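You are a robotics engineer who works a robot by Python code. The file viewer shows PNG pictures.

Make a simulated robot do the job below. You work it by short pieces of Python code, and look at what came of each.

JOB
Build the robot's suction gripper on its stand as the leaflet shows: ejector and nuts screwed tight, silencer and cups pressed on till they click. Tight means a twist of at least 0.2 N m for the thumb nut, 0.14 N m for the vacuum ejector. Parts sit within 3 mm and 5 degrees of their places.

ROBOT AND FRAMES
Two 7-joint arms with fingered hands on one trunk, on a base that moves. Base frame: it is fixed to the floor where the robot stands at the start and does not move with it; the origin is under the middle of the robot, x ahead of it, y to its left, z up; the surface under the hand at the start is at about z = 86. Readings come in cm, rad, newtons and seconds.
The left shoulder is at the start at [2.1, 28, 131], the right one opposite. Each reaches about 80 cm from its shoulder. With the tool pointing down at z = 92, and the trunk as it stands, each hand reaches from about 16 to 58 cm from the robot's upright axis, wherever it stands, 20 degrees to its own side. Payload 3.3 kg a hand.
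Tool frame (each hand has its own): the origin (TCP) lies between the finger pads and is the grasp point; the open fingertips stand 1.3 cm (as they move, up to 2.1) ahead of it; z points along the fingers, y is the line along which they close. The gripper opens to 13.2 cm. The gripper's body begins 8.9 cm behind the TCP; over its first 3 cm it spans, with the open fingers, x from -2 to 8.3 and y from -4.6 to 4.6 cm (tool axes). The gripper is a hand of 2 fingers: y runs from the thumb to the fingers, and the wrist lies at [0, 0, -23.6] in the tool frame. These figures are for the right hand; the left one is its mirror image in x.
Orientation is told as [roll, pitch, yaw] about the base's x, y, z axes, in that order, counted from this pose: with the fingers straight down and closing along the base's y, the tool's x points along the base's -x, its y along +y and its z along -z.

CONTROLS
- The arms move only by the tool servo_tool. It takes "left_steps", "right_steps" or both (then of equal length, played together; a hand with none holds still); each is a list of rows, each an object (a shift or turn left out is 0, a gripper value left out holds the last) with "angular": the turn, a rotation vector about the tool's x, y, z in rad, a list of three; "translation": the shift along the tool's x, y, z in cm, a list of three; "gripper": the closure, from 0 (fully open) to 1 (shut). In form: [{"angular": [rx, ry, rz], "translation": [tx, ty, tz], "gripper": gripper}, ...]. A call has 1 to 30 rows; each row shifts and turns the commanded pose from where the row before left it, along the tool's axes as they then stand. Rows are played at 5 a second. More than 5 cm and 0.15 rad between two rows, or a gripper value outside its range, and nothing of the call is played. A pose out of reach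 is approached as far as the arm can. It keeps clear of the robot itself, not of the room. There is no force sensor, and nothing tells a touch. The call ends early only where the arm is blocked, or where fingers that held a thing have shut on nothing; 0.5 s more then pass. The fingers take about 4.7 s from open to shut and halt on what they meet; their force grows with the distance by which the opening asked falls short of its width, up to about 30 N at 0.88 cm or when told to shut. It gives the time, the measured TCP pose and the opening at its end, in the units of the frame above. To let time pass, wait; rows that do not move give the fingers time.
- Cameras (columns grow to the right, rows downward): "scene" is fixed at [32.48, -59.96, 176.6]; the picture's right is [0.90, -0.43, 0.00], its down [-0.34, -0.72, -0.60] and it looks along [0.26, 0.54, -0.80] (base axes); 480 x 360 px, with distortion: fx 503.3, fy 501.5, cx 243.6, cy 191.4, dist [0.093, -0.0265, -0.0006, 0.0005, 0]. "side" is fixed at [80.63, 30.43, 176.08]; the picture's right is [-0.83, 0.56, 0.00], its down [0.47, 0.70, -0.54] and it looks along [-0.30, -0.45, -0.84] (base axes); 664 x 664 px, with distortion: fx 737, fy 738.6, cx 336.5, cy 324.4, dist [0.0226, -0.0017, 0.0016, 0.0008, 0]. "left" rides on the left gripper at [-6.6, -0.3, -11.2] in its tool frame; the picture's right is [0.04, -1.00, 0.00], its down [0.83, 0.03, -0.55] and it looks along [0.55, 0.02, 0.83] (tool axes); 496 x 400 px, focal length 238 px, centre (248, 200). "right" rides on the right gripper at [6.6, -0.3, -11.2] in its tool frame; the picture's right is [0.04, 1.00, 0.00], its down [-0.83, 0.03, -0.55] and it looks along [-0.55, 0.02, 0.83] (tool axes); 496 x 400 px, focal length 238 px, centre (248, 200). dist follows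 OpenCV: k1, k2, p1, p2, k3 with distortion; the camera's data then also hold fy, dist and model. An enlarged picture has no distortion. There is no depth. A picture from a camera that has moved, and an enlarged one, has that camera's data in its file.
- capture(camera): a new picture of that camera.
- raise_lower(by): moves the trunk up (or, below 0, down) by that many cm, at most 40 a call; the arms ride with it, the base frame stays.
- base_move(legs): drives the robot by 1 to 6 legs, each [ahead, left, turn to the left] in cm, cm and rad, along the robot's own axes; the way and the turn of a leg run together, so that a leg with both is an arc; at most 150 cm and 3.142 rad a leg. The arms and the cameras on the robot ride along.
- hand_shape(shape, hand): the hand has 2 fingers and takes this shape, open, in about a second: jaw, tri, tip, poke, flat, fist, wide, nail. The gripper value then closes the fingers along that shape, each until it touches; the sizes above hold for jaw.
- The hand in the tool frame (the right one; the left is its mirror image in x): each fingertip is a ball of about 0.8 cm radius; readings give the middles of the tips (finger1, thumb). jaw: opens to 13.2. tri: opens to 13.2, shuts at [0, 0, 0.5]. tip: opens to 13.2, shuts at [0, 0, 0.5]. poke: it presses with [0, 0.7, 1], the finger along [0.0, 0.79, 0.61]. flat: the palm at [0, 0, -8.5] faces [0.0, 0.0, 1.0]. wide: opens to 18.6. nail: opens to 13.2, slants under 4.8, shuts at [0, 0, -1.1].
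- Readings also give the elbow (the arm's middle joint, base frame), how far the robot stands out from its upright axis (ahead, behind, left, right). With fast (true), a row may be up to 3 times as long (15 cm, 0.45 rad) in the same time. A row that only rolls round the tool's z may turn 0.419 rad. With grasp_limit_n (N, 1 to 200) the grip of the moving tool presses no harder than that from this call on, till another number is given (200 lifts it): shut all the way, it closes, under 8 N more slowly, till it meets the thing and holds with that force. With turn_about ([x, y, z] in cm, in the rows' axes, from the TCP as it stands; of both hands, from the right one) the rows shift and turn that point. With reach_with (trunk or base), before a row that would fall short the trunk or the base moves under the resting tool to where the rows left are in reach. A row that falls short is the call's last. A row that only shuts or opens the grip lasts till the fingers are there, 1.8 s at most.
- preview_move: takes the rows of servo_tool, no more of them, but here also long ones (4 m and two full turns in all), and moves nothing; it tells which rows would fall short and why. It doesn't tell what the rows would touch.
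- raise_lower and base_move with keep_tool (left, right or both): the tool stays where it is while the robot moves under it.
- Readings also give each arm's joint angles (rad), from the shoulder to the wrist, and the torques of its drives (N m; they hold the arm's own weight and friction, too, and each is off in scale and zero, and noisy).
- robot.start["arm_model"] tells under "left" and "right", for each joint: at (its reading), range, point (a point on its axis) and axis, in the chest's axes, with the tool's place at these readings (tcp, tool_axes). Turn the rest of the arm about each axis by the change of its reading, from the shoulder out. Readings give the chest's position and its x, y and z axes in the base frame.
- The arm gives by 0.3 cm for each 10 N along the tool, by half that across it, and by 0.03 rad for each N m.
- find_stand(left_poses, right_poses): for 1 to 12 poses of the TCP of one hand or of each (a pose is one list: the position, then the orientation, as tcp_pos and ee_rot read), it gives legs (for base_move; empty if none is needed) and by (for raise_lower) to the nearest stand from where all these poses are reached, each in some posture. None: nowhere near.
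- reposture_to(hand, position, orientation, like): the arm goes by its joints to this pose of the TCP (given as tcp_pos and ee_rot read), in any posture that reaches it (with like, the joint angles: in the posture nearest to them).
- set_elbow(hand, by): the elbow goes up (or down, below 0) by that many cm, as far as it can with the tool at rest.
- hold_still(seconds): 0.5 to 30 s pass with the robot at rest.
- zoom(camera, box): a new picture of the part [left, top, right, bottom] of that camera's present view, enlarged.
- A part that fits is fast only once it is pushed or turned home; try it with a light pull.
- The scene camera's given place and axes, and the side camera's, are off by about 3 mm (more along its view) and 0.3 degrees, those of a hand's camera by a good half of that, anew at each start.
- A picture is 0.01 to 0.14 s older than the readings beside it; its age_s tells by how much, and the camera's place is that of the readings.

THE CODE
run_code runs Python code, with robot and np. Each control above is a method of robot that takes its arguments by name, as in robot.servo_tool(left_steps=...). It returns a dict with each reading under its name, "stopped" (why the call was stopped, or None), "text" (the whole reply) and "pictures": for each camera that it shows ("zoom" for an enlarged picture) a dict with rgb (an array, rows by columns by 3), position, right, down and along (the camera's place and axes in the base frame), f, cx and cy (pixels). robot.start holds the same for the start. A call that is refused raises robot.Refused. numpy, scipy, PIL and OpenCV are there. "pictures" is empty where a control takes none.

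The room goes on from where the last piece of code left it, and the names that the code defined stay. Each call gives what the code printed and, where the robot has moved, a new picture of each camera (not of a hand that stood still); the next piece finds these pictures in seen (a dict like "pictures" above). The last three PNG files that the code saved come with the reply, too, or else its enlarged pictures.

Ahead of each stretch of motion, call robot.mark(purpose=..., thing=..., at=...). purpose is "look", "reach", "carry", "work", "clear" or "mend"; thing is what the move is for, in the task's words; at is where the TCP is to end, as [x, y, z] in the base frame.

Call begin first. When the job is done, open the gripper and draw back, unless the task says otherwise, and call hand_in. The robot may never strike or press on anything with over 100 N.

Request:
begin()

```text
The code runs in /workdir/runs/start0.
clock: 0.0
left_tcp_pos: [42.71, 17.01, 115.43]
left_ee_rot: [0.0, 0.0, -0.001]
left_finger_gap: 13.19
left_shape: jaw
left_fingertips: [[0.02, 7.39, 0.42], [-0.05, -7.46, 0.48]]
left_joint angles: [2.147, 0.213, -1.932, 1.421, -1.436, 0.579, -1.997]
left_joint torques: [14.07, 0.53, 4.29, -2.43, 0.1, 0.03, -0.08]
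left_elbow: [27.17, 31.6, 145.74]
right_tcp_pos: [38.03, -15.11, 115.68]
right_ee_rot: [0.0, 0.001, -0.002]
right_finger_gap: 13.19
right_shape: jaw
right_fingertips: [[0.06, 7.39, 0.5], [-0.11, -7.38, 0.53]]
right_joint angles: [2.299, 0.229, -2.023, 1.728, -1.197, 0.648, 1.461]
right_joint torques: [11.98, 0.79, 3.87, -2.82, -0.04, -0.01, -0.04]
right_elbow: [24.54, -32.07, 149.47]
trunk travel left (down, up): [-59.1, 16.9]
robot x, y, heading: [0.11, 0.09, 0.001]
stands out: [51.9, 28.0, 38.6, 38.4]
chest position: [0.77, 0.09, 130.97]
chest axes: [[1.0, 0.0, -0.0097], [0.0, 1.0, 0.0], [0.0097, 0.0, 1.0]]
at 0 s; pictures: scene, right, left, side
```

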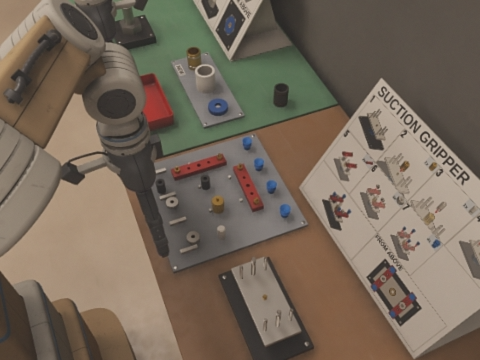

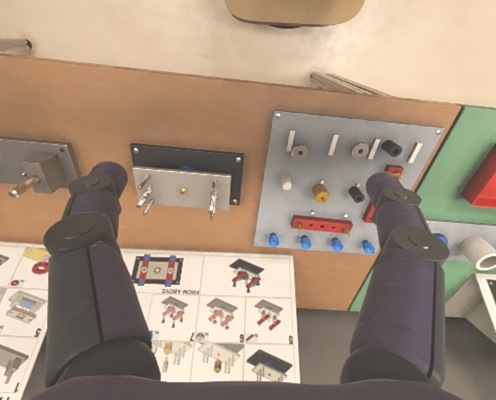

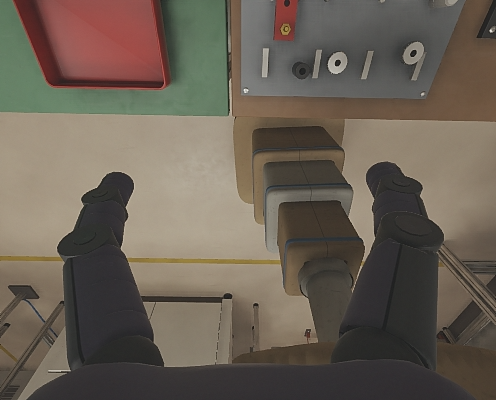

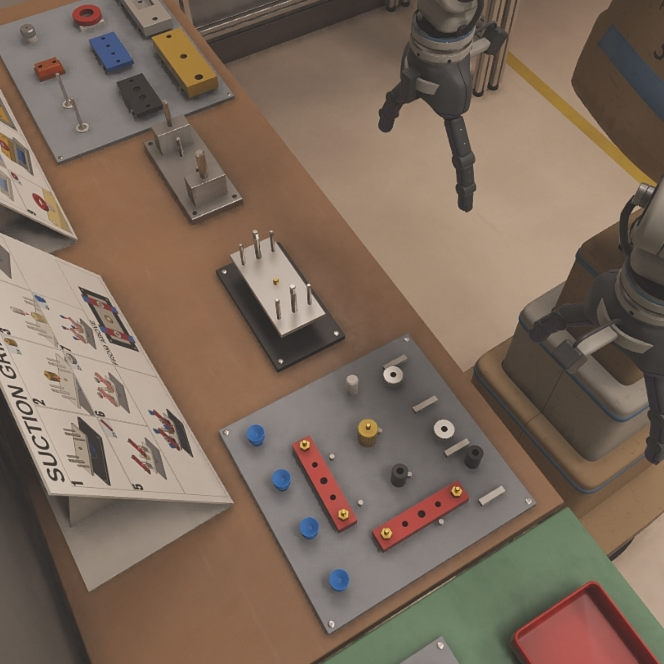

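```python
from PIL import Image
import cv2, json
def save(p,name,scale=1):
    im=Image.fromarray(p['rgb'] if isinstance(p,dict) else p)
    if scale!=1: im=im.resize((int(im.width*scale),int(im.height*scale)),Image.LANCZOS)
    im.save(name)
r=robot.zoom(camera='scene',box=[300,70,480,250]); z=r['pictures']['zoom']; print(z['rgb'].shape, {k:v for k,v in z.items() if k!='rgb'}); save(z,'a.png')
r=robot.zoom(camera='scene',box=[300,180,480,360]); z=r['pictures']['zoom']; save(z,'b.png')
print(r['text'])
print(robot.start.keys())
print(robot.start['arm_model'])
```

```text
(358, 480, 3) {'position': array([ 32.48, -59.96, 176.6 ]), 'right': array([ 0.9024, -0.431 ,  0.    ]), 'down': array([-0.345 , -0.7222, -0.5995]), 'along': array([ 0.2584,  0.5409, -0.8004]), 'f': 1003.8, 'cx': -29.0, 'cy': 241.3, 'age_s': 0.076}
2.00 times; it has an f, cx and cy of its own
dict_keys(['stopped', 'text', 'clock', 'left_tcp_pos', 'left_ee_rot', 'left_finger_gap', 'left_shape', 'left_fingertips', 'left_joint angles', 'left_joint torques', 'left_elbow', 'right_tcp_pos', 'right_ee_rot', 'right_finger_gap', 'right_shape', 'right_fingertips', 'right_joint angles', 'right_joint torques', 'right_elbow', 'trunk travel left (down, up)', 'robot x, y, heading', 'stands out', 'chest position', 'chest axes', 'pictures', 'arm_model'])
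{'left': {'at': [2.14606, 0.21258, -1.93295, 1.42035, -1.43571, 0.57945, -1.99631], 'range': [[-1.15192, 2.96706], [-0.40143, 2.56563], [-2.56563, 2.56563], [0.03491, 2.51327], [-1.46608, 1.46608], [-2.00713, 2.00713], [-3.00197, 3.00197]], 'point': [[1.47, 21.41, 0.09], [1.47, 28.02, 0.09], [8.62, 29.86, 4.77], [26.31, 31.58, 15.14], [37.91, 15.28, 14.62], [41.51, 16.88, 8.74], [41.59, 16.88, 3.24]], 'axis': [[0.0, -1.0, 0.0], [-0.5474, 0.0, 0.8369], [-0.8181, -0.2109, -0.5351], [0.4494, 0.3463, -0.8235], [-0.755, -0.3456, -0.5573], [-0.4127, 0.9108, -0.0057], [-0.013, 0.0003, 0.9999]], 'slides': [False, False, False, False, False, False, False], 'tcp': [41.82, 16.87, -14.89], 'tool_axes': [[-0.9999, 0.0, -0.013], [0.0, 1.0, -0.0003], [0.013, -0.0003, -0.9999]]}, 'right': {'at': [2.29912, 0.22881, -2.02319, 1.72735, -1.19677, 0.64787, 1.46032], 'range': [[-1.15192, 2.96706], [-0.40143, 2.56563], [-2.56563, 2.56563], [0.03491, 2.51327], [-1.46608, 1.46608], [-2.00713, 2.00713], [-3.00197, 3.00197]], 'point': [[1.47, -21.42, 0.09], [1.47, -28.02, 0.09], [7.8, -30.01, 5.78], [23.82, -32.15, 18.52], [32.49, -14.56, 14.56], [36.81, -15.04, 8.97], [36.88, -15.04, 3.47]], 'axis': [[0.0, -1.0, 0.0], [0.6686, 0.0, -0.7436], [0.7242, -0.2269, 0.6511], [-0.5276, 0.4256, 0.7352], [0.7846, -0.0876, 0.6138], [0.1103, 0.9939, 0.0008], [0.0129, -0.0006, -0.9999]], 'slides': [False, False, False, False, False, False, False], 'tcp': [37.12, -15.05, -14.66], 'tool_axes': [[-0.9999, 0.0001, -0.0129], [0.0001, 1.0, -0.0006], [0.0129, -0.0006, -0.9999]]}}
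at 0 s; pictures: a.png, b.png
```

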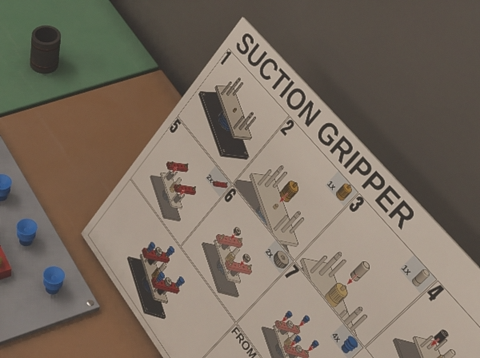

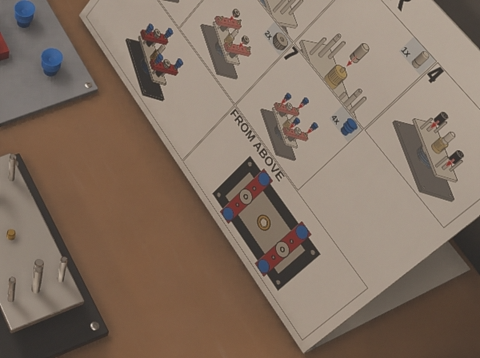

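```python
def zm(cam,cx,cy,f=6):
    W,H={'scene':(480,360),'side':(664,664),'left':(496,400),'right':(496,400)}[cam]
    w,h=W/f,H/f
    l=min(max(cx-w/2,0),W-w); t=min(max(cy-h/2,0),H-h)
    return robot.zoom(camera=cam,box=[int(round(l)),int(round(t)),int(round(l+w)),int(round(t+h))])['pictures']['zoom']
def grid(ims,n):
    ims=[i['rgb'] if isinstance(i,dict) else i for i in ims]
    h=max(i.shape[0] for i in ims); w=max(i.shape[1] for i in ims)
    rows=(len(ims)+n-1)//n
    G=np.zeros((h*rows,w*n,3),np.uint8)
    for k,i in enumerate(ims): G[(k//n)*h:(k//n)*h+i.shape[0],(k%n)*w:(k%n)*w+i.shape[1]]=i
    return G
Z=[zm('scene',*c) for c in [(375,128),(402,168),(432,212),(455,245)]]
save(grid(Z,2),'a.png',1.3)
Z2=[zm('scene',*c) for c in [(350,163),(378,203),(410,243),(340,210)]]
save(grid(Z2,2),'b.png',1.3)
Z3=[zm('scene',392,290,4)]
save(grid(Z3,1),'c.png',2)
```

```text
at 0 s; pictures: a.png, b.png, c.png
```

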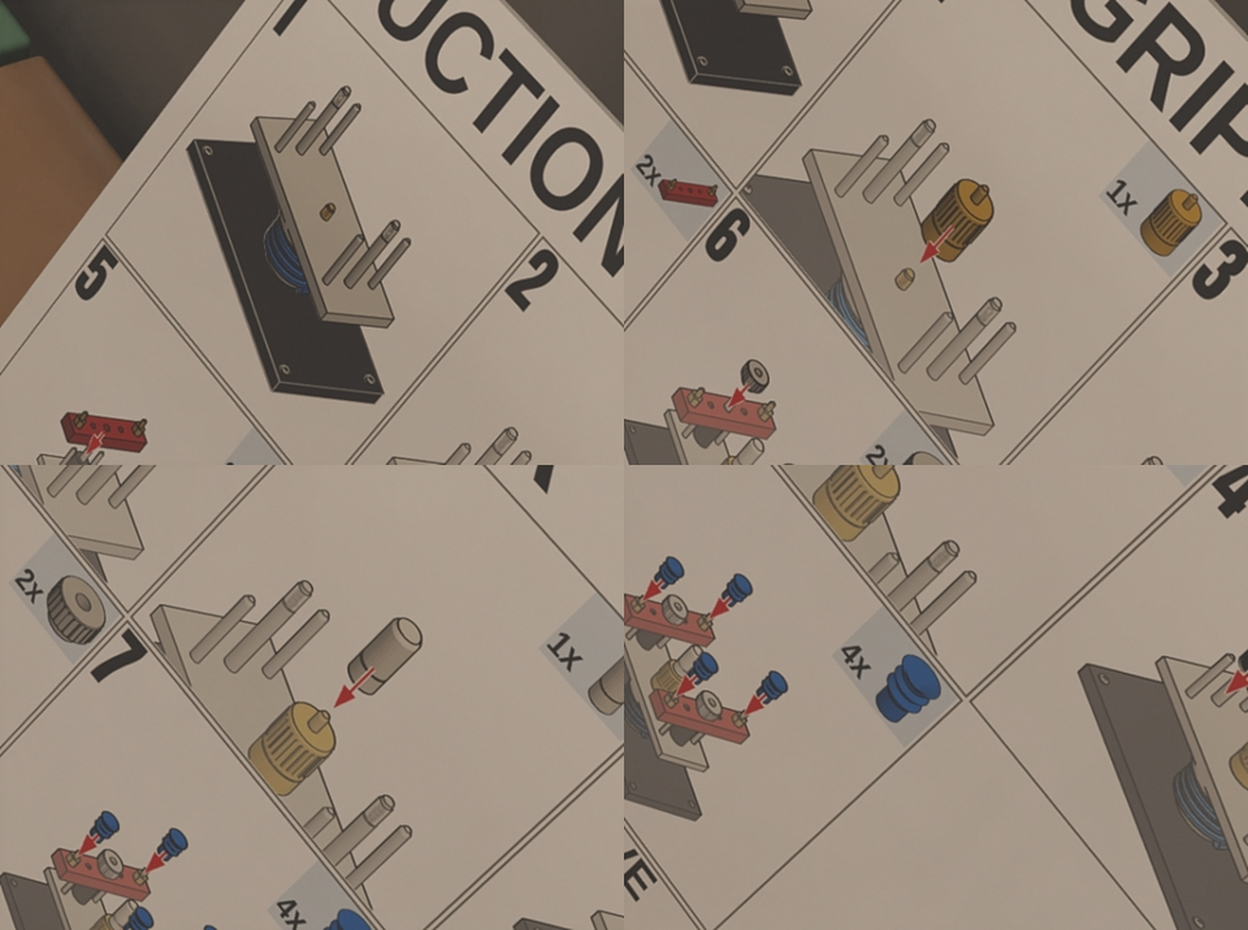

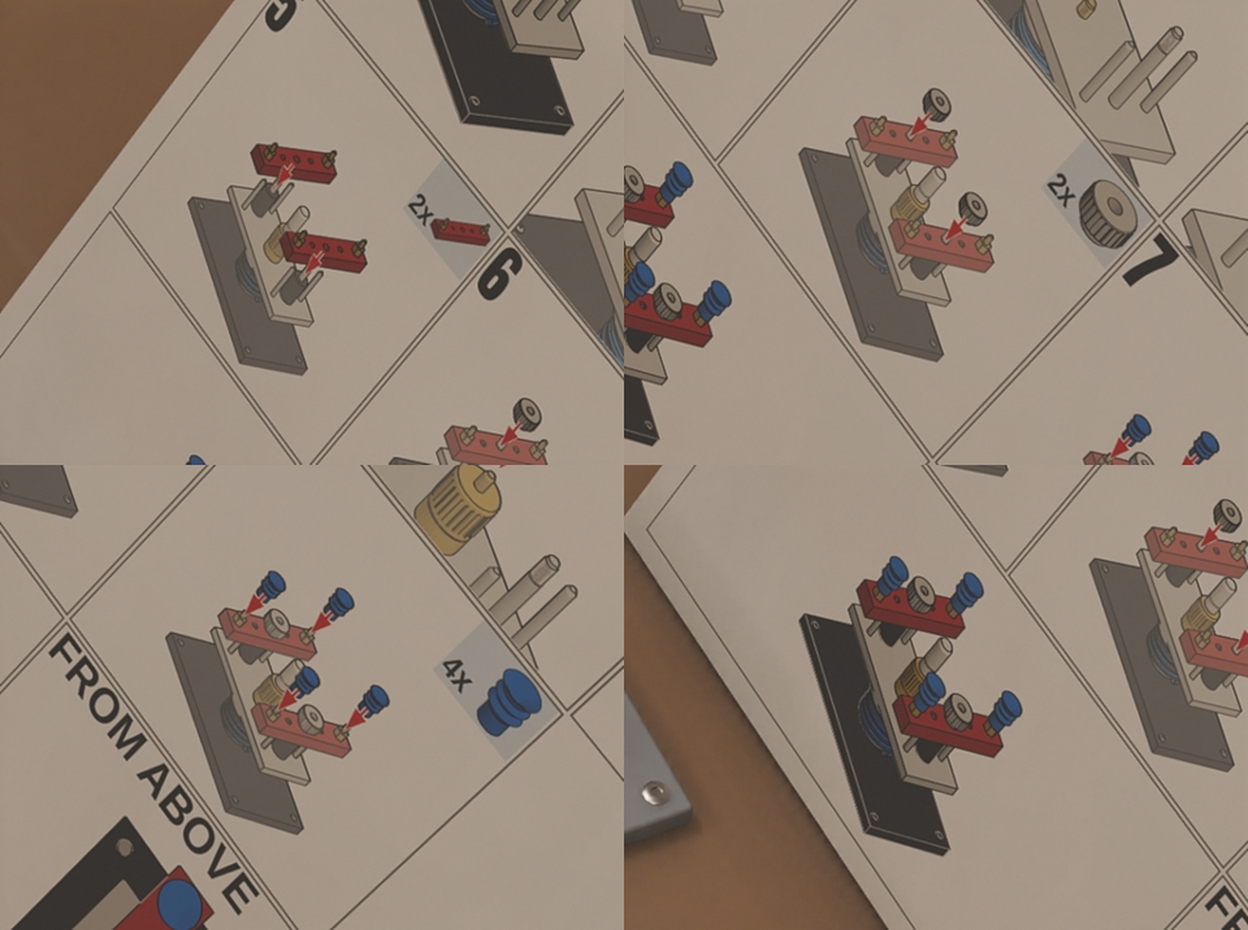

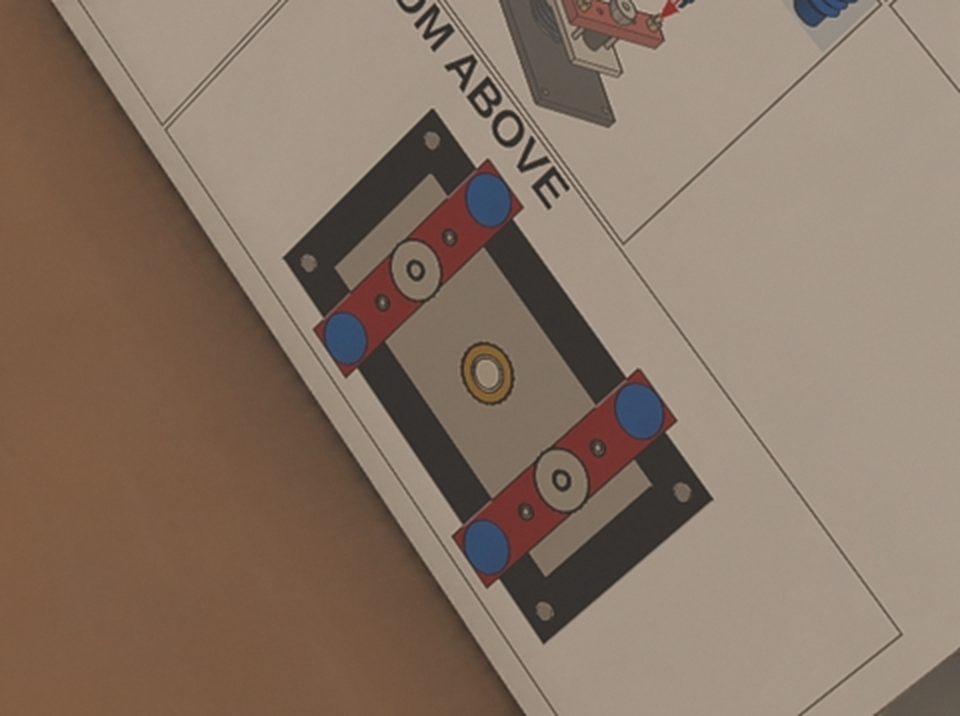

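```python
Z=[zm('scene',470,245),zm('right',150,360,4),zm('right',215,355,4),zm('right',165,272,5)]
Z=[Z[0]['rgb']]+[z['rgb'][::-1,::-1] for z in Z[1:]]
save(grid(Z,2),'a.png',1.3)
S=[zm('side',*c) for c in [(375,385),(455,450),(375,465),(420,515)]]
save(grid(S,2),'b.png',1)
S2=[zm('side',*c) for c in [(278,455),(325,555),(260,255),(295,315)]]
save(grid(S2,2),'c.png',1)
```

```text
at 0 s; pictures: a.png, b.png, c.png
```

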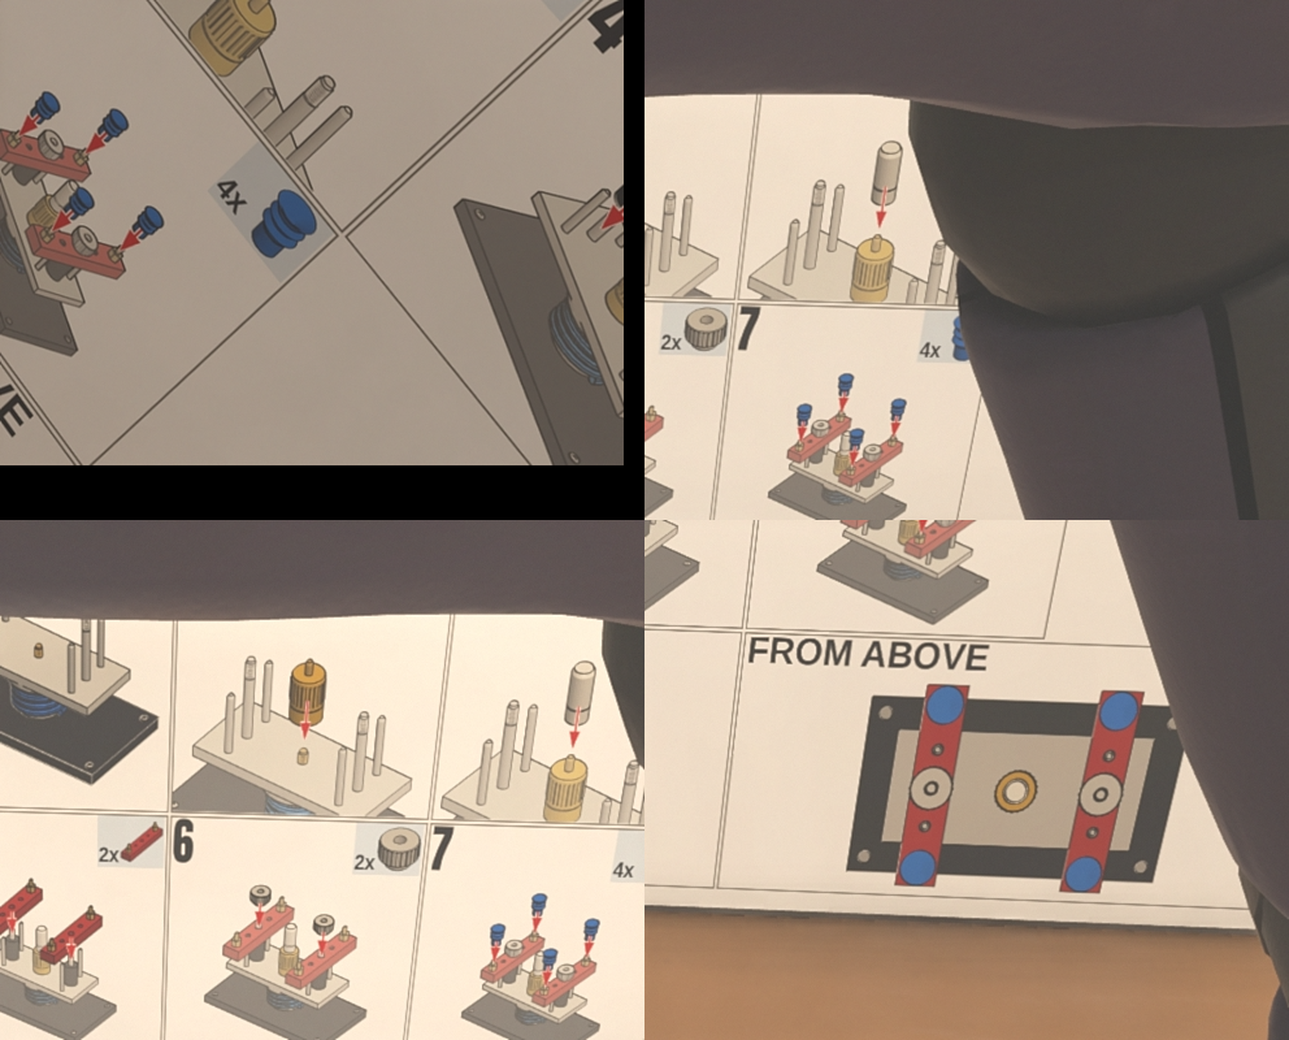

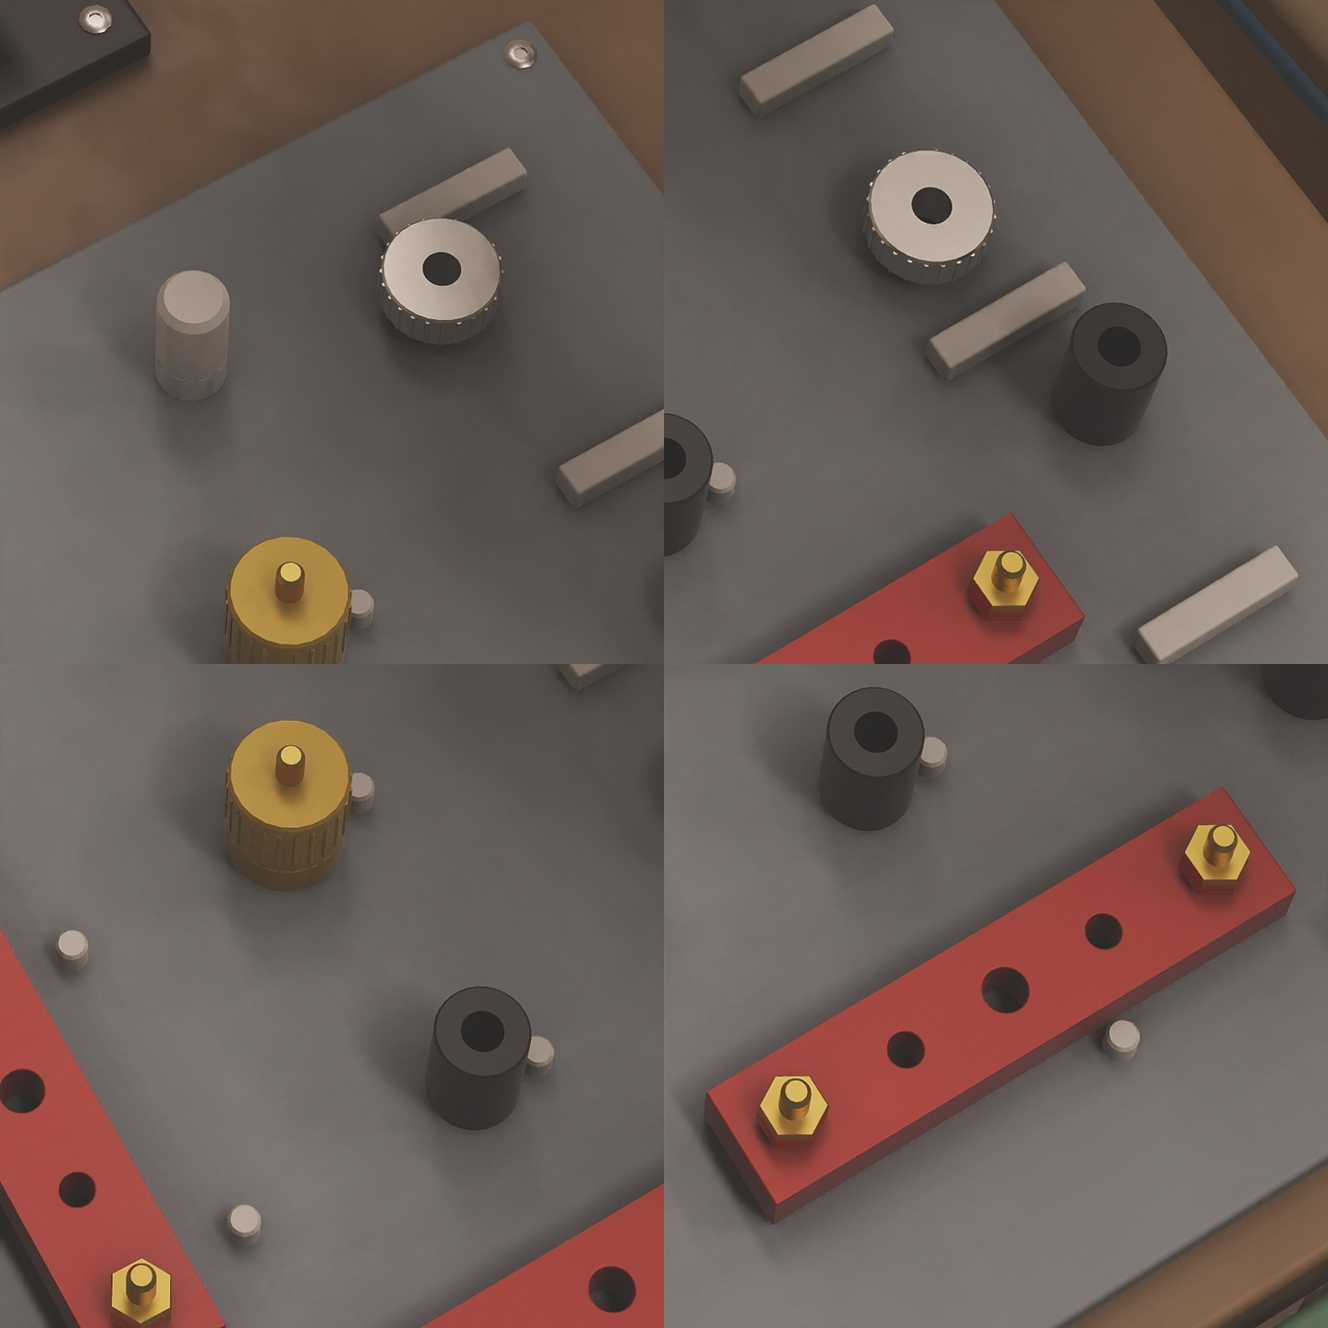

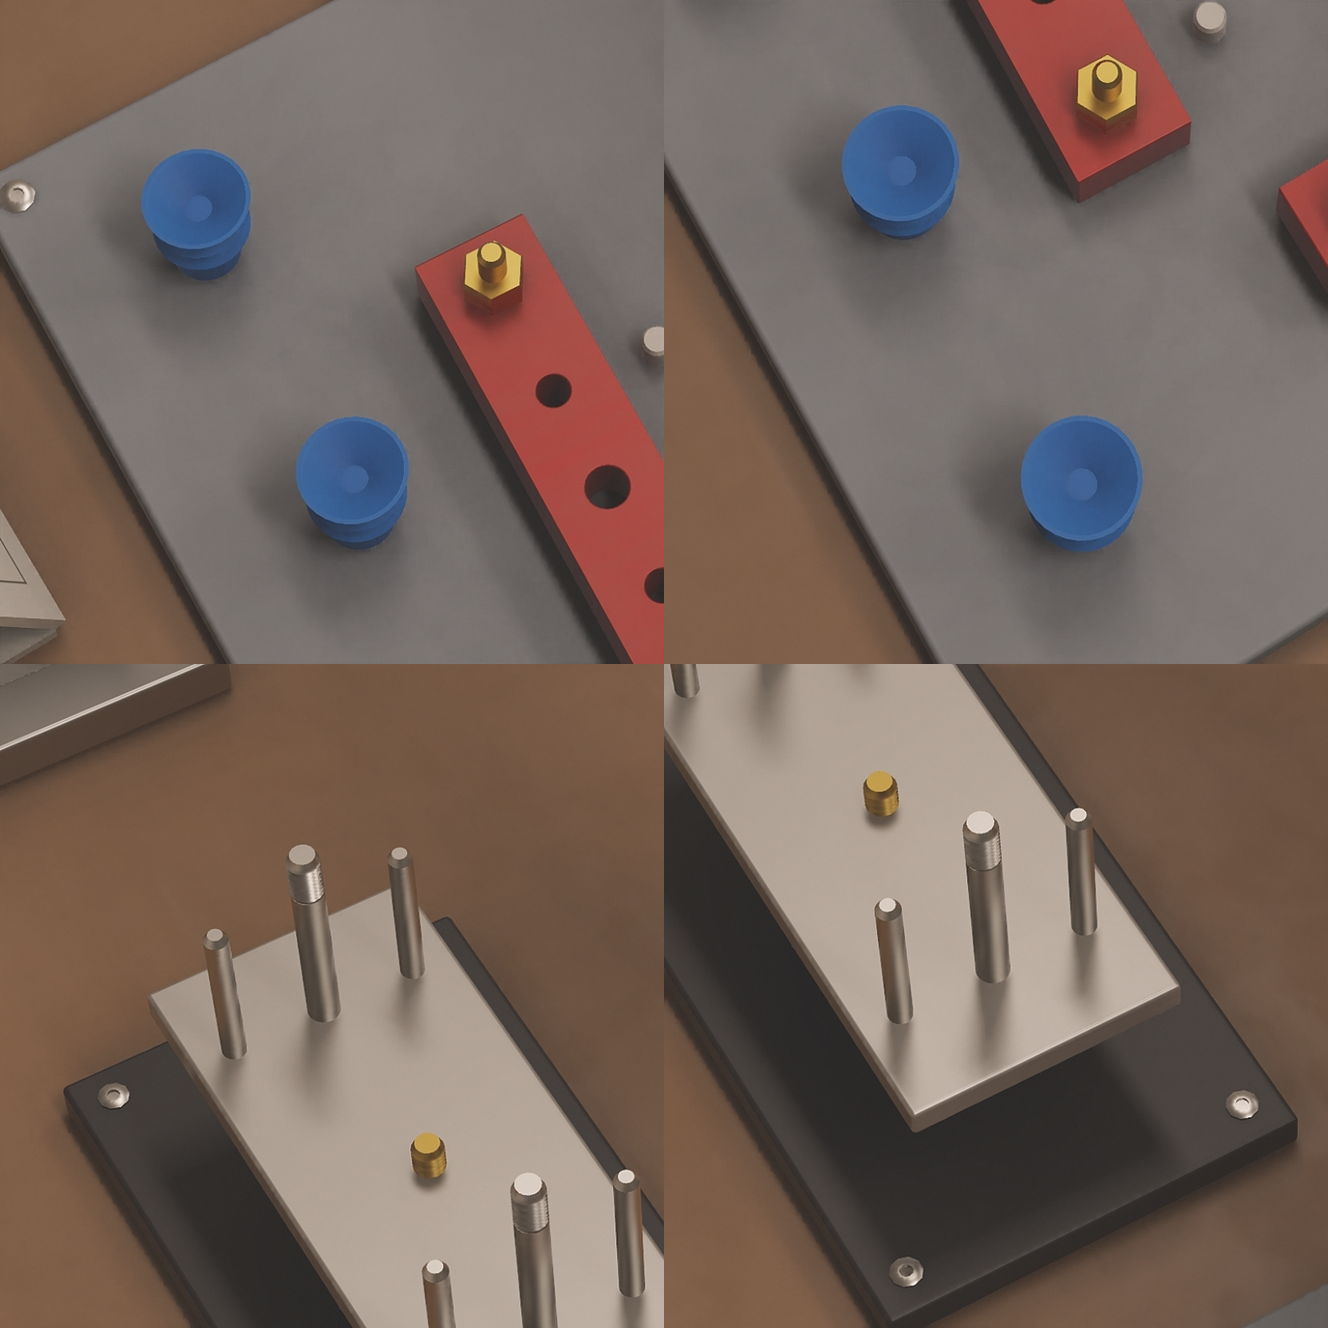

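```python
C=[zm('scene',*c) for c in [(255,270),(280,320),(205,225),(185,185),(265,200),(240,160)]]
save(grid(C[:4],2),'a.png',1.4)
Rr=[zm('right',*c) for c in [(165,190),(205,190),(305,170),(370,170),(305,225),(360,225)]]
save(grid(Rr[:4],2),'b.png',1.4)
Lz=[zm('left',*c) for c in [(315,50),(410,50)]]
save(grid(Lz+Rr[4:],2),'c.png',1.4)
for p in [S[0],C[0],Rr[0],Lz[0]]: print({k:v for k,v in p.items() if k!='rgb'},p['rgb'].shape)
```

```text
{'position': array([ 80.63,  30.43, 176.08]), 'right': array([-0.8306,  0.5568,  0.    ]), 'down': array([ 0.4693,  0.7001, -0.5381]), 'along': array([-0.2996, -0.447 , -0.8429]), 'f': 4452.3, 'cx': 99.4, 'cy': -32.8, 'age_s': 0.088} (664, 664, 3)
{'position': array([ 32.48, -59.96, 176.6 ]), 'right': array([ 0.9024, -0.431 ,  0.    ]), 'down': array([-0.345 , -0.7222, -0.5995]), 'along': array([ 0.2584,  0.5409, -0.8004]), 'f': 3012.6, 'cx': 171.9, 'cy': -291.8, 'age_s': 0.076} (358, 480, 3)
{'position': array([ 31.52, -15.36, 126.98]), 'right': array([-3.960e-02,  9.992e-01,  5.000e-04]), 'down': array([0.8323, 0.0328, 0.5533]), 'along': array([ 0.5529,  0.0223, -0.833 ]), 'f': 1442.2, 'cx': 750.0, 'cy': 260.5, 'age_s': 0.02} (400, 496, 3)
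{'position': array([ 49.34,  16.62, 126.65]), 'right': array([-4.000e-02, -9.992e-01, -2.000e-04]), 'down': array([-0.833 ,  0.0333,  0.5522]), 'along': array([-0.5518,  0.0222, -0.8337]), 'f': 1442.2, 'cx': -157.3, 'cy': 1107.3, 'age_s': 0.046} (400, 496, 3)
at 0 s; pictures: a.png, b.png, c.png
```

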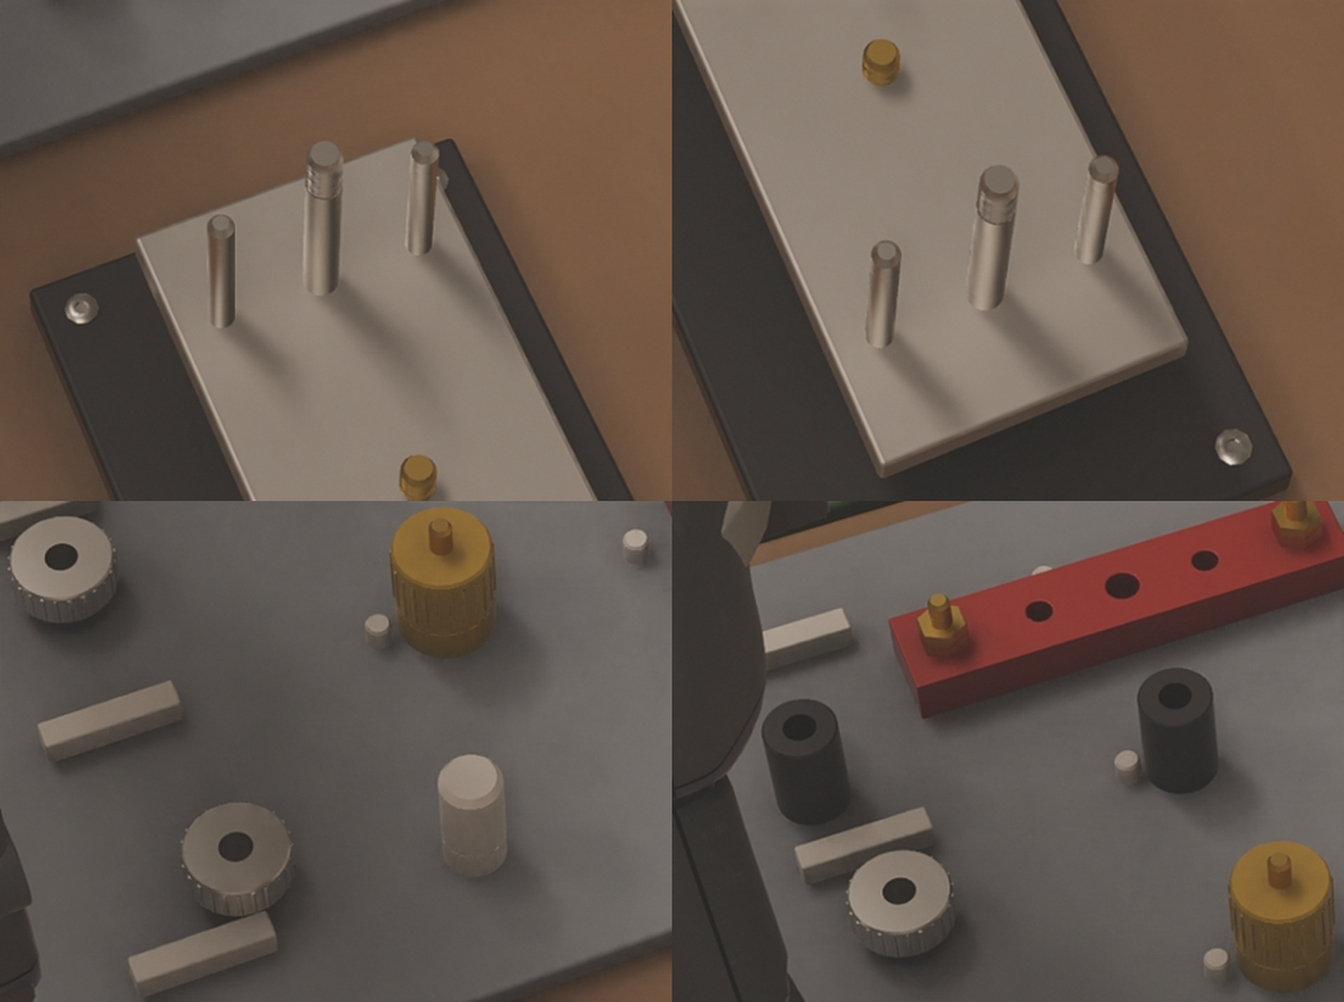

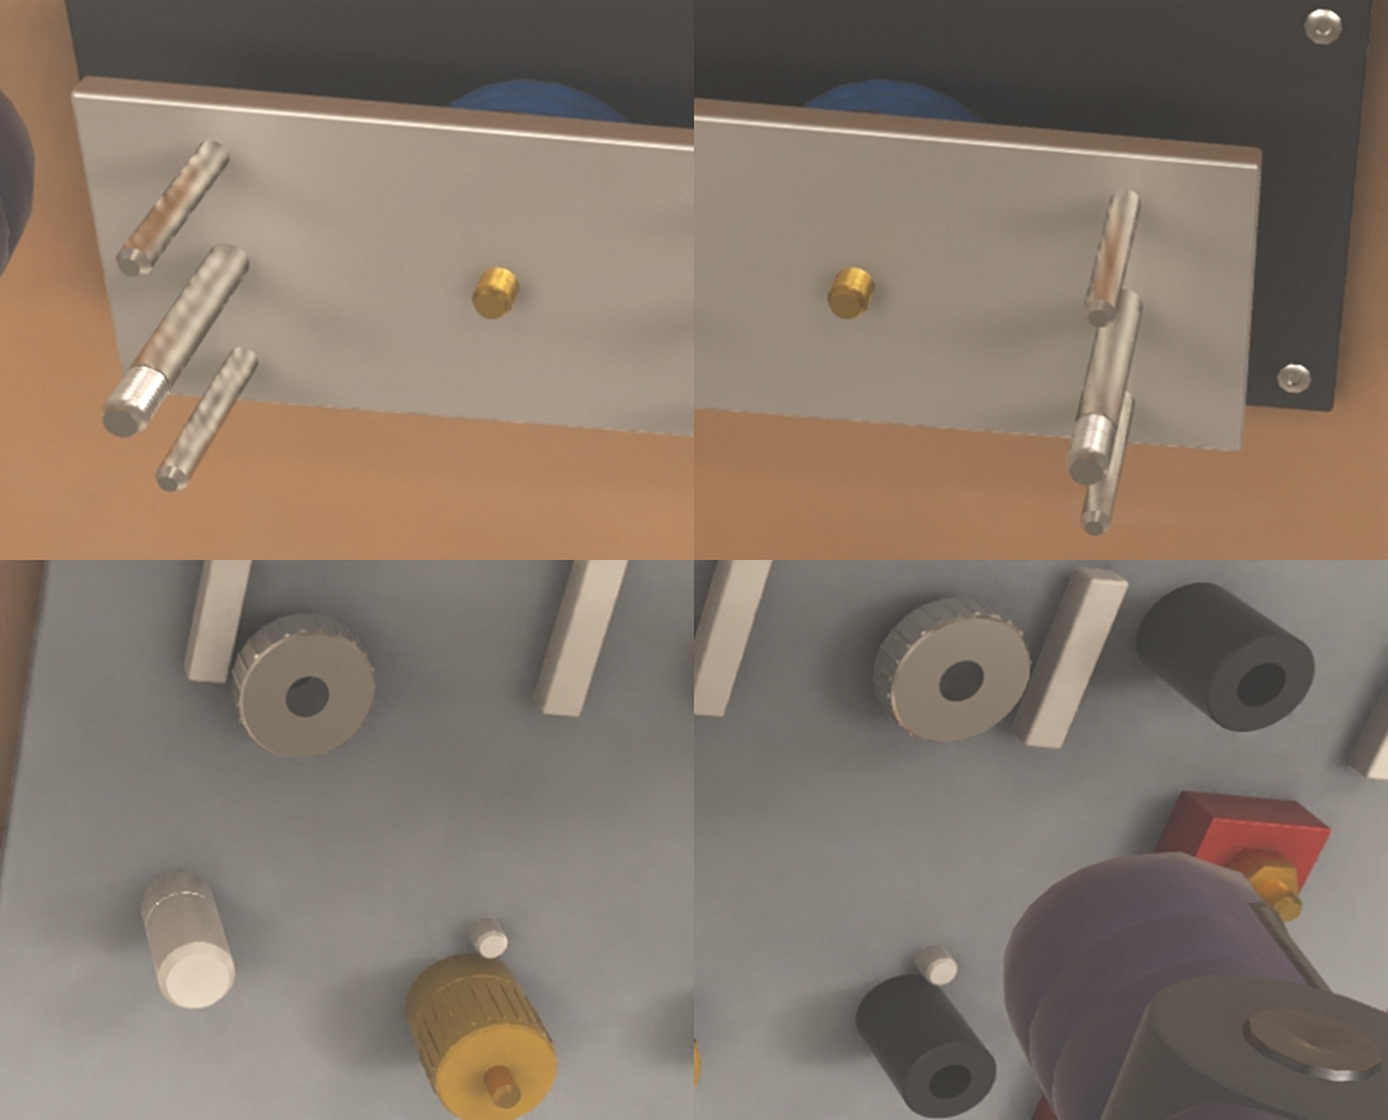

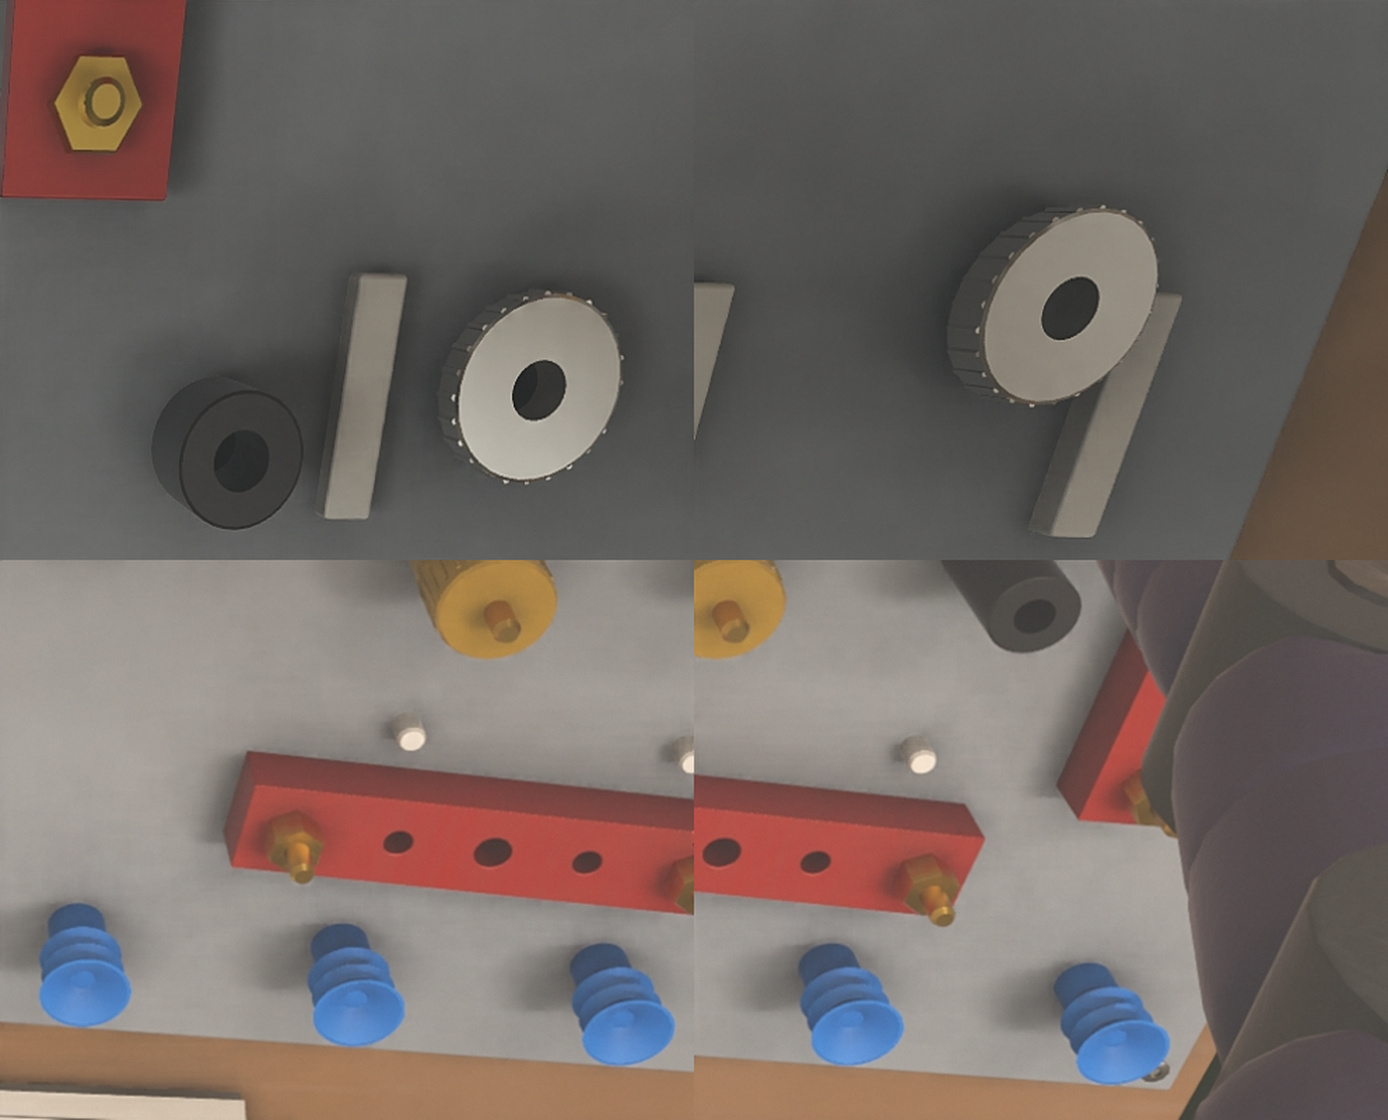

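```python
from scipy.spatial.transform import Rotation as Rot
from scipy.optimize import least_squares
np.set_printoptions(precision=3,suppress=True,linewidth=150)
def camR(p):
    M=np.array([p['right'],p['down'],p['along']]).T
    u,s,vt=np.linalg.svd(M); return u@vt
obs=[] # (cam, pic, name, u, v)
def add(cam,pics,n,scale,d):
    h,w=pics[0]['rgb'].shape[:2]
    for name,X,Y in d:
        x,y=X/scale,Y/scale
        k=int(y//h)*n+int(x//w)
        obs.append((cam,pics[k],name,x%w,y%h))
add('side',S,2,1,[('sil',193,297),('nutA',441.5,268.5),('ejtip',290,572),('nutB',931.5,205),('spB',1119,346),('b2n0',1011.5,562),('ejtip',290,755),('spA',482,1031),('p1',72,944),('p2',245,1219),('b1n1',141,1275),('b1h1',22,1090),('b1h2',77,1189.5),('b2n0',1224,836),('b2h0',1103.5,931),('b2h1',1005,989.5),('b2h2',905.5,1049.5),('b2n1',796.5,1091),('p3',1124,1035),('tscrew0',520,52)])
add('side',S2,2,1,[('cup0',196.5,199.5),('cup1',352.5,470.5),('b1n0',491,252),('b1h0',553.5,390),('b1h1',607,486.5),('cup2',900.5,163.5),('cup3',1081.5,478.5),('b1n1',1106.5,71),('p2',1210,16),
 ('Rf',214.5,935),('Rs',302,854.5),('Rn',399,853.5),('G',427,1142),('Ls',528,1184),('Ln',626,1176.5),('Lf',434.5,1267),('G',879.5,780.5),('Ls',980,822),('Ln',1078,815),('Lf',887,905),('sLn',1242,1103),('sLf',906,1270),('sRf',113,1094),
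 ('cRf',149,997),('cLf',914,1116),('cLn',1180,987)])
add('scene',C[:4],2,1.4,[('Ln',221,223.5),('Ls',324,153.5),('Lf',424,151),('G',418.5,467.5),('sLn',81,307),('G',881,52),('Rn',886,250),('Rs',999,179),('Rf',1104,165),('sRf',1234,445),('cLn',137,240),('cRn',883,465),('cRf',1187,341),
 ('nutB',61,557),('ejtip',440,528),('p1',635.5,540),('nutA',235,846.5),('sil',470,777),('b2n0',937.5,602),('b2h0',1039,610.5),('b2h1',1122,585.5),('b2h2',1204.5,560.5),('spB',799,727),('spA',1174.5,695.5),('nutB',898.5,891),('ejtip',1279,862)])
add('right',Rr[:4],2,1.4,[('Rn',131.5,266),('Rs',121,422),('Rf',169,483),('G',491.5,305),('G',847,305),('Ln',1098,318),('Ls',1085.5,471),('Lf',1094.5,527),('sLn',1323,28),('sLf',1294,379),('cRn',73,95),('cLn',1259,167),('cLf',1241,450),
 ('nutA',307,696),('sil',197,980),('ejtip',507,1097),('nutB',961,680.5),('spB',1261.5,684),('spA',950,1081.5),('b2n0',1290,909)])
add('left',Lz,2,1.4,[('b2n0',106,100.5),('spB',241.5,461),('nutB',539,390),('nutA',1070.5,308)])
add('right',Lz+Rr[4:],2,1.4,[('ejtip',507,632),('p1',411.5,739),('b1n0',303,876),('b1h0',398,842),('b1h1',492.5,852),('b1h2',587,862),('cup0',85,994),('cup1',358.5,1014.5),('cup2',628.5,1033.5),('spA',1034.5,616),('p2',922.5,762),('b1h2',815,862),('b1n1',943,917),('cup3',1123,1052.5)])
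cams=['side','scene','right','left']
names=sorted({o[2] for o in obs if len({q[0] for q in obs if q[2]==o[2]})>1})
def proj(p,X,corr=np.zeros(6)):
    R=camR(p); pos=np.array(p['position'])+R@corr[:3]; R=R@Rot.from_rotvec(corr[3:]).as_matrix()
    q=(np.asarray(X,float)-pos)@R
    return np.stack([p['cx']+p['f']*q[...,0]/q[...,2],p['cy']+p['f']*q[...,1]/q[...,2]],-1)
def ray(p,u,v,corr=np.zeros(6)):
    R=camR(p); pos=np.array(p['position'])+R@corr[:3]; R=R@Rot.from_rotvec(corr[3:]).as_matrix()
    d=R@np.array([(u-p['cx'])/p['f'],(v-p['cy'])/p['f'],1]); return pos,d/np.linalg.norm(d)
def tri(rays):
    A=np.zeros((3,3));b=np.zeros(3)
    for o,d in rays:
        M=np.eye(3)-np.outer(d,d);A+=M;b+=M@o
    return np.linalg.solve(A,b)
X0={n:tri([ray(o[1],o[3],o[4]) for o in obs if o[2]==n]) for n in names}
sig={'side':[.2,.2,.4,.004,.004,.004],'scene':[.2,.2,.4,.004,.004,.004],'right':[.12,.12,.2,.003,.003,.003],'left':[.12,.12,.2,.003,.003,.003]}
def res(x):
    c={k:x[6*i:6*i+6] for i,k in enumerate(cams)}; P={n:x[24+3*i:27+3*i] for i,n in enumerate(names)}
    r=[(proj(o[1],P[o[2]],c[o[0]])-[o[3],o[4]])/0.8 for o in obs if o[2] in P]
    return np.concatenate(r+[c[k]/sig[k] for k in cams])
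s=least_squares(res,np.concatenate([np.zeros(24)]+[X0[n] for n in names]),loss='soft_l1',x_scale='jac')
corr={k:s.x[6*i:6*i+6] for i,k in enumerate(cams)}; P={n:s.x[24+3*i:27+3*i] for i,n in enumerate(names)}
print(corr); print(np.sqrt(np.mean(s.fun**2)))
for n in names: print(n,P[n],X0[n],[ (o[0][:2],np.round(proj(o[1],P[n],corr[o[0]])-[o[3],o[4]],1).tolist()) for o in obs if o[2]==n])
save(grid(C[4:],2),'a.png',1.4)
```

```text
{'side': array([ 0.001, -0.362, -0.079,  0.004, -0.001,  0.001]), 'scene': array([ 0.045, -0.051,  0.046,  0.004,  0.002,  0.   ]), 'right': array([-0.024,  0.001,  0.332,  0.003, -0.002, -0.001]), 'left': array([-0.06 ,  0.029,  0.042, -0.001,  0.   , -0.   ])}
0.40577713073883964
G [ 53.354 -25.74   92.438] [ 53.468 -25.691  91.701] [('si', [0.2, 0.3]), ('si', [0.4, 0.5]), ('sc', [-0.3, 0.2]), ('sc', [0.0, -0.0]), ('ri', [-0.6, 0.4]), ('ri', [-0.4, 0.4])]
Lf [ 56.077 -20.495  95.821] [ 56.237 -20.329  95.081] [('si', [0.0, -0.3]), ('si', [0.3, 0.3]), ('sc', [0.9, -0.7]), ('ri', [-0.4, -0.5])]
Ln [ 51.277 -20.199  95.841] [ 51.402 -20.05   95.036] [('si', [-0.6, -0.1]), ('si', [0.1, 0.0]), ('sc', [-0.2, -0.3]), ('ri', [0.1, -0.4])]
Ls [ 53.671 -20.342  97.26 ] [ 53.818 -20.183  96.516] [('si', [-0.4, -0.5]), ('si', [0.3, 0.2]), ('sc', [0.3, 0.1]), ('ri', [0.4, -0.1])]
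Rf [ 55.448 -31.286  95.849] [ 55.564 -31.282  95.222] [('si', [0.0, -0.0]), ('sc', [-0.1, 0.2]), ('ri', [0.1, 0.2])]
Rn [ 50.641 -30.992  95.843] [ 50.722 -31.011  95.16 ] [('si', [0.2, 0.1]), ('sc', [-0.1, 0.4]), ('ri', [0.0, 0.5])]
Rs [ 53.031 -31.144  97.255] [ 53.129 -31.15   96.628] [('si', [0.1, -0.0]), ('sc', [0.1, 0.1]), ('ri', [0.1, 0.1])]
b1h0 [62.951 -1.055 88.116] [63.314 -0.595 87.811] [('si', [0.1, 0.0]), ('ri', [-0.1, 0.1])]
b1h1 [63.177  1.34  88.109] [63.511  1.853 87.826] [('si', [-0.3, 0.3]), ('si', [0.3, -0.3]), ('ri', [-0.0, 0.0])]
b1h2 [63.406  3.746 88.101] [63.784  4.213 87.857] [('si', [-0.1, -0.0]), ('ri', [-0.2, -0.0]), ('ri', [0.3, -0.0])]
b1n0 [62.706 -3.757 89.816] [63.074 -3.32  89.501] [('si', [0.2, 0.1]), ('ri', [-0.2, 0.1])]
b1n1 [63.645  6.409 89.758] [63.973  6.949 89.556] [('si', [-0.1, -0.3]), ('si', [0.4, 0.4]), ('ri', [-0.3, 0.2])]
b2h0 [53.189 11.66  88.124] [53.056 12.085 86.916] [('si', [-0.1, 0.0]), ('sc', [-0.2, -0.0])]
b2h1 [55.59  11.508 88.114] [55.477 11.935 86.906] [('si', [0.0, -0.0]), ('sc', [0.0, 0.0])]
b2h2 [57.993 11.37  88.102] [57.905 11.797 86.892] [('si', [0.0, -0.0]), ('sc', [0.0, 0.0])]
b2n0 [50.461 11.801 89.765] [50.514 12.111 89.196] [('si', [0.4, 0.0]), ('si', [-0.6, 0.1]), ('sc', [-0.2, -0.4]), ('ri', [-0.5, 0.3]), ('le', [-0.1, 0.4])]
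cLf [ 57.273 -17.957  91.507] [ 57.622 -17.709  91.002] [('si', [-0.0, -0.0]), ('ri', [0.0, -0.0])]
cLn [ 50.399 -17.571  91.456] [ 50.494 -17.432  90.638] [('si', [-1.4, -0.0]), ('sc', [-0.5, -1.0]), ('ri', [-0.1, -1.1])]
cRf [ 56.357 -33.875  91.445] [ 56.369 -33.823  90.202] [('si', [-0.5, 0.0]), ('sc', [-0.6, 0.0])]
cRn [ 49.474 -33.504  91.504] [ 49.317 -33.66   91.424] [('sc', [0.3, -0.3]), ('ri', [-0.1, -0.3])]
cup0 [67.157 -8.456 89.344] [67.545 -8.068 89.05 ] [('si', [-0.2, -0.1]), ('ri', [0.4, -0.3])]
cup1 [67.573 -1.455 89.352] [67.954 -1.006 89.124] [('si', [-0.3, -0.1]), ('ri', [0.5, -0.3])]
cup2 [67.989  5.554 89.327] [68.352  6.055 89.169] [('si', [-0.1, -0.1]), ('ri', [0.2, -0.2])]
cup3 [68.405 12.564 89.308] [68.747 13.099 89.221] [('si', [-0.1, -0.0]), ('ri', [0.1, -0.1])]
ejtip [54.966 -0.798 90.771] [55.073 -0.449 90.081] [('si', [0.1, 0.1]), ('si', [0.4, 0.1]), ('sc', [0.0, -0.3]), ('sc', [-0.3, -0.1]), ('ri', [-0.6, 0.5]), ('ri', [-0.6, -0.1])]
nutA [47.087 -5.888 88.321] [47.098 -5.771 87.833] [('si', [0.4, 0.1]), ('sc', [0.3, 0.5]), ('ri', [0.1, 0.4]), ('le', [0.1, 0.1])]
nutB [46.342  4.28  88.314] [46.253  4.444 87.72 ] [('si', [0.1, 0.0]), ('sc', [-0.2, -0.1]), ('sc', [0.2, 0.2]), ('ri', [0.1, -0.1]), ('le', [0.1, -0.1])]
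p1 [60.347 -1.036 87.357] [60.488 -0.701 86.683] [('si', [-0.0, -0.1]), ('sc', [0.2, -0.1]), ('ri', [0.1, -0.2])]
p2 [60.758  5.973 87.373] [61.077  6.509 87.103] [('si', [-0.6, 0.2]), ('si', [0.5, -0.2]), ('ri', [0.1, -0.1])]
sLf [ 58.404 -17.019  87.026] [ 58.755 -16.752  86.488] [('si', [-0.0, -0.0]), ('ri', [0.0, -0.0])]
sLn [ 49.4   -16.467  87.036] [ 49.476 -16.309  86.128] [('si', [-0.0, -0.2]), ('sc', [0.4, 0.2]), ('ri', [0.6, -0.1])]
sRf [ 57.362 -35.001  87.055] [ 57.378 -34.966  85.734] [('si', [-0.1, 0.0]), ('sc', [-0.1, 0.0])]
sil [52.726 -7.624 90.125] [52.83  -7.344 89.356] [('si', [0.2, 0.0]), ('sc', [0.1, 0.6]), ('ri', [0.2, 0.5])]
spA [54.962  6.076 89.734] [55.104  6.49  89.243] [('si', [0.1, -0.0]), ('sc', [0.2, 0.4]), ('ri', [0.0, 0.2]), ('ri', [0.2, -0.0])]
spB [45.643  9.379 89.726] [45.622  9.6   89.25 ] [('si', [-0.0, -0.3]), ('sc', [-0.1, 0.1]), ('ri', [0.1, -0.1]), ('le', [-0.2, -0.4])]
at 0 s; pictures: a.png
```

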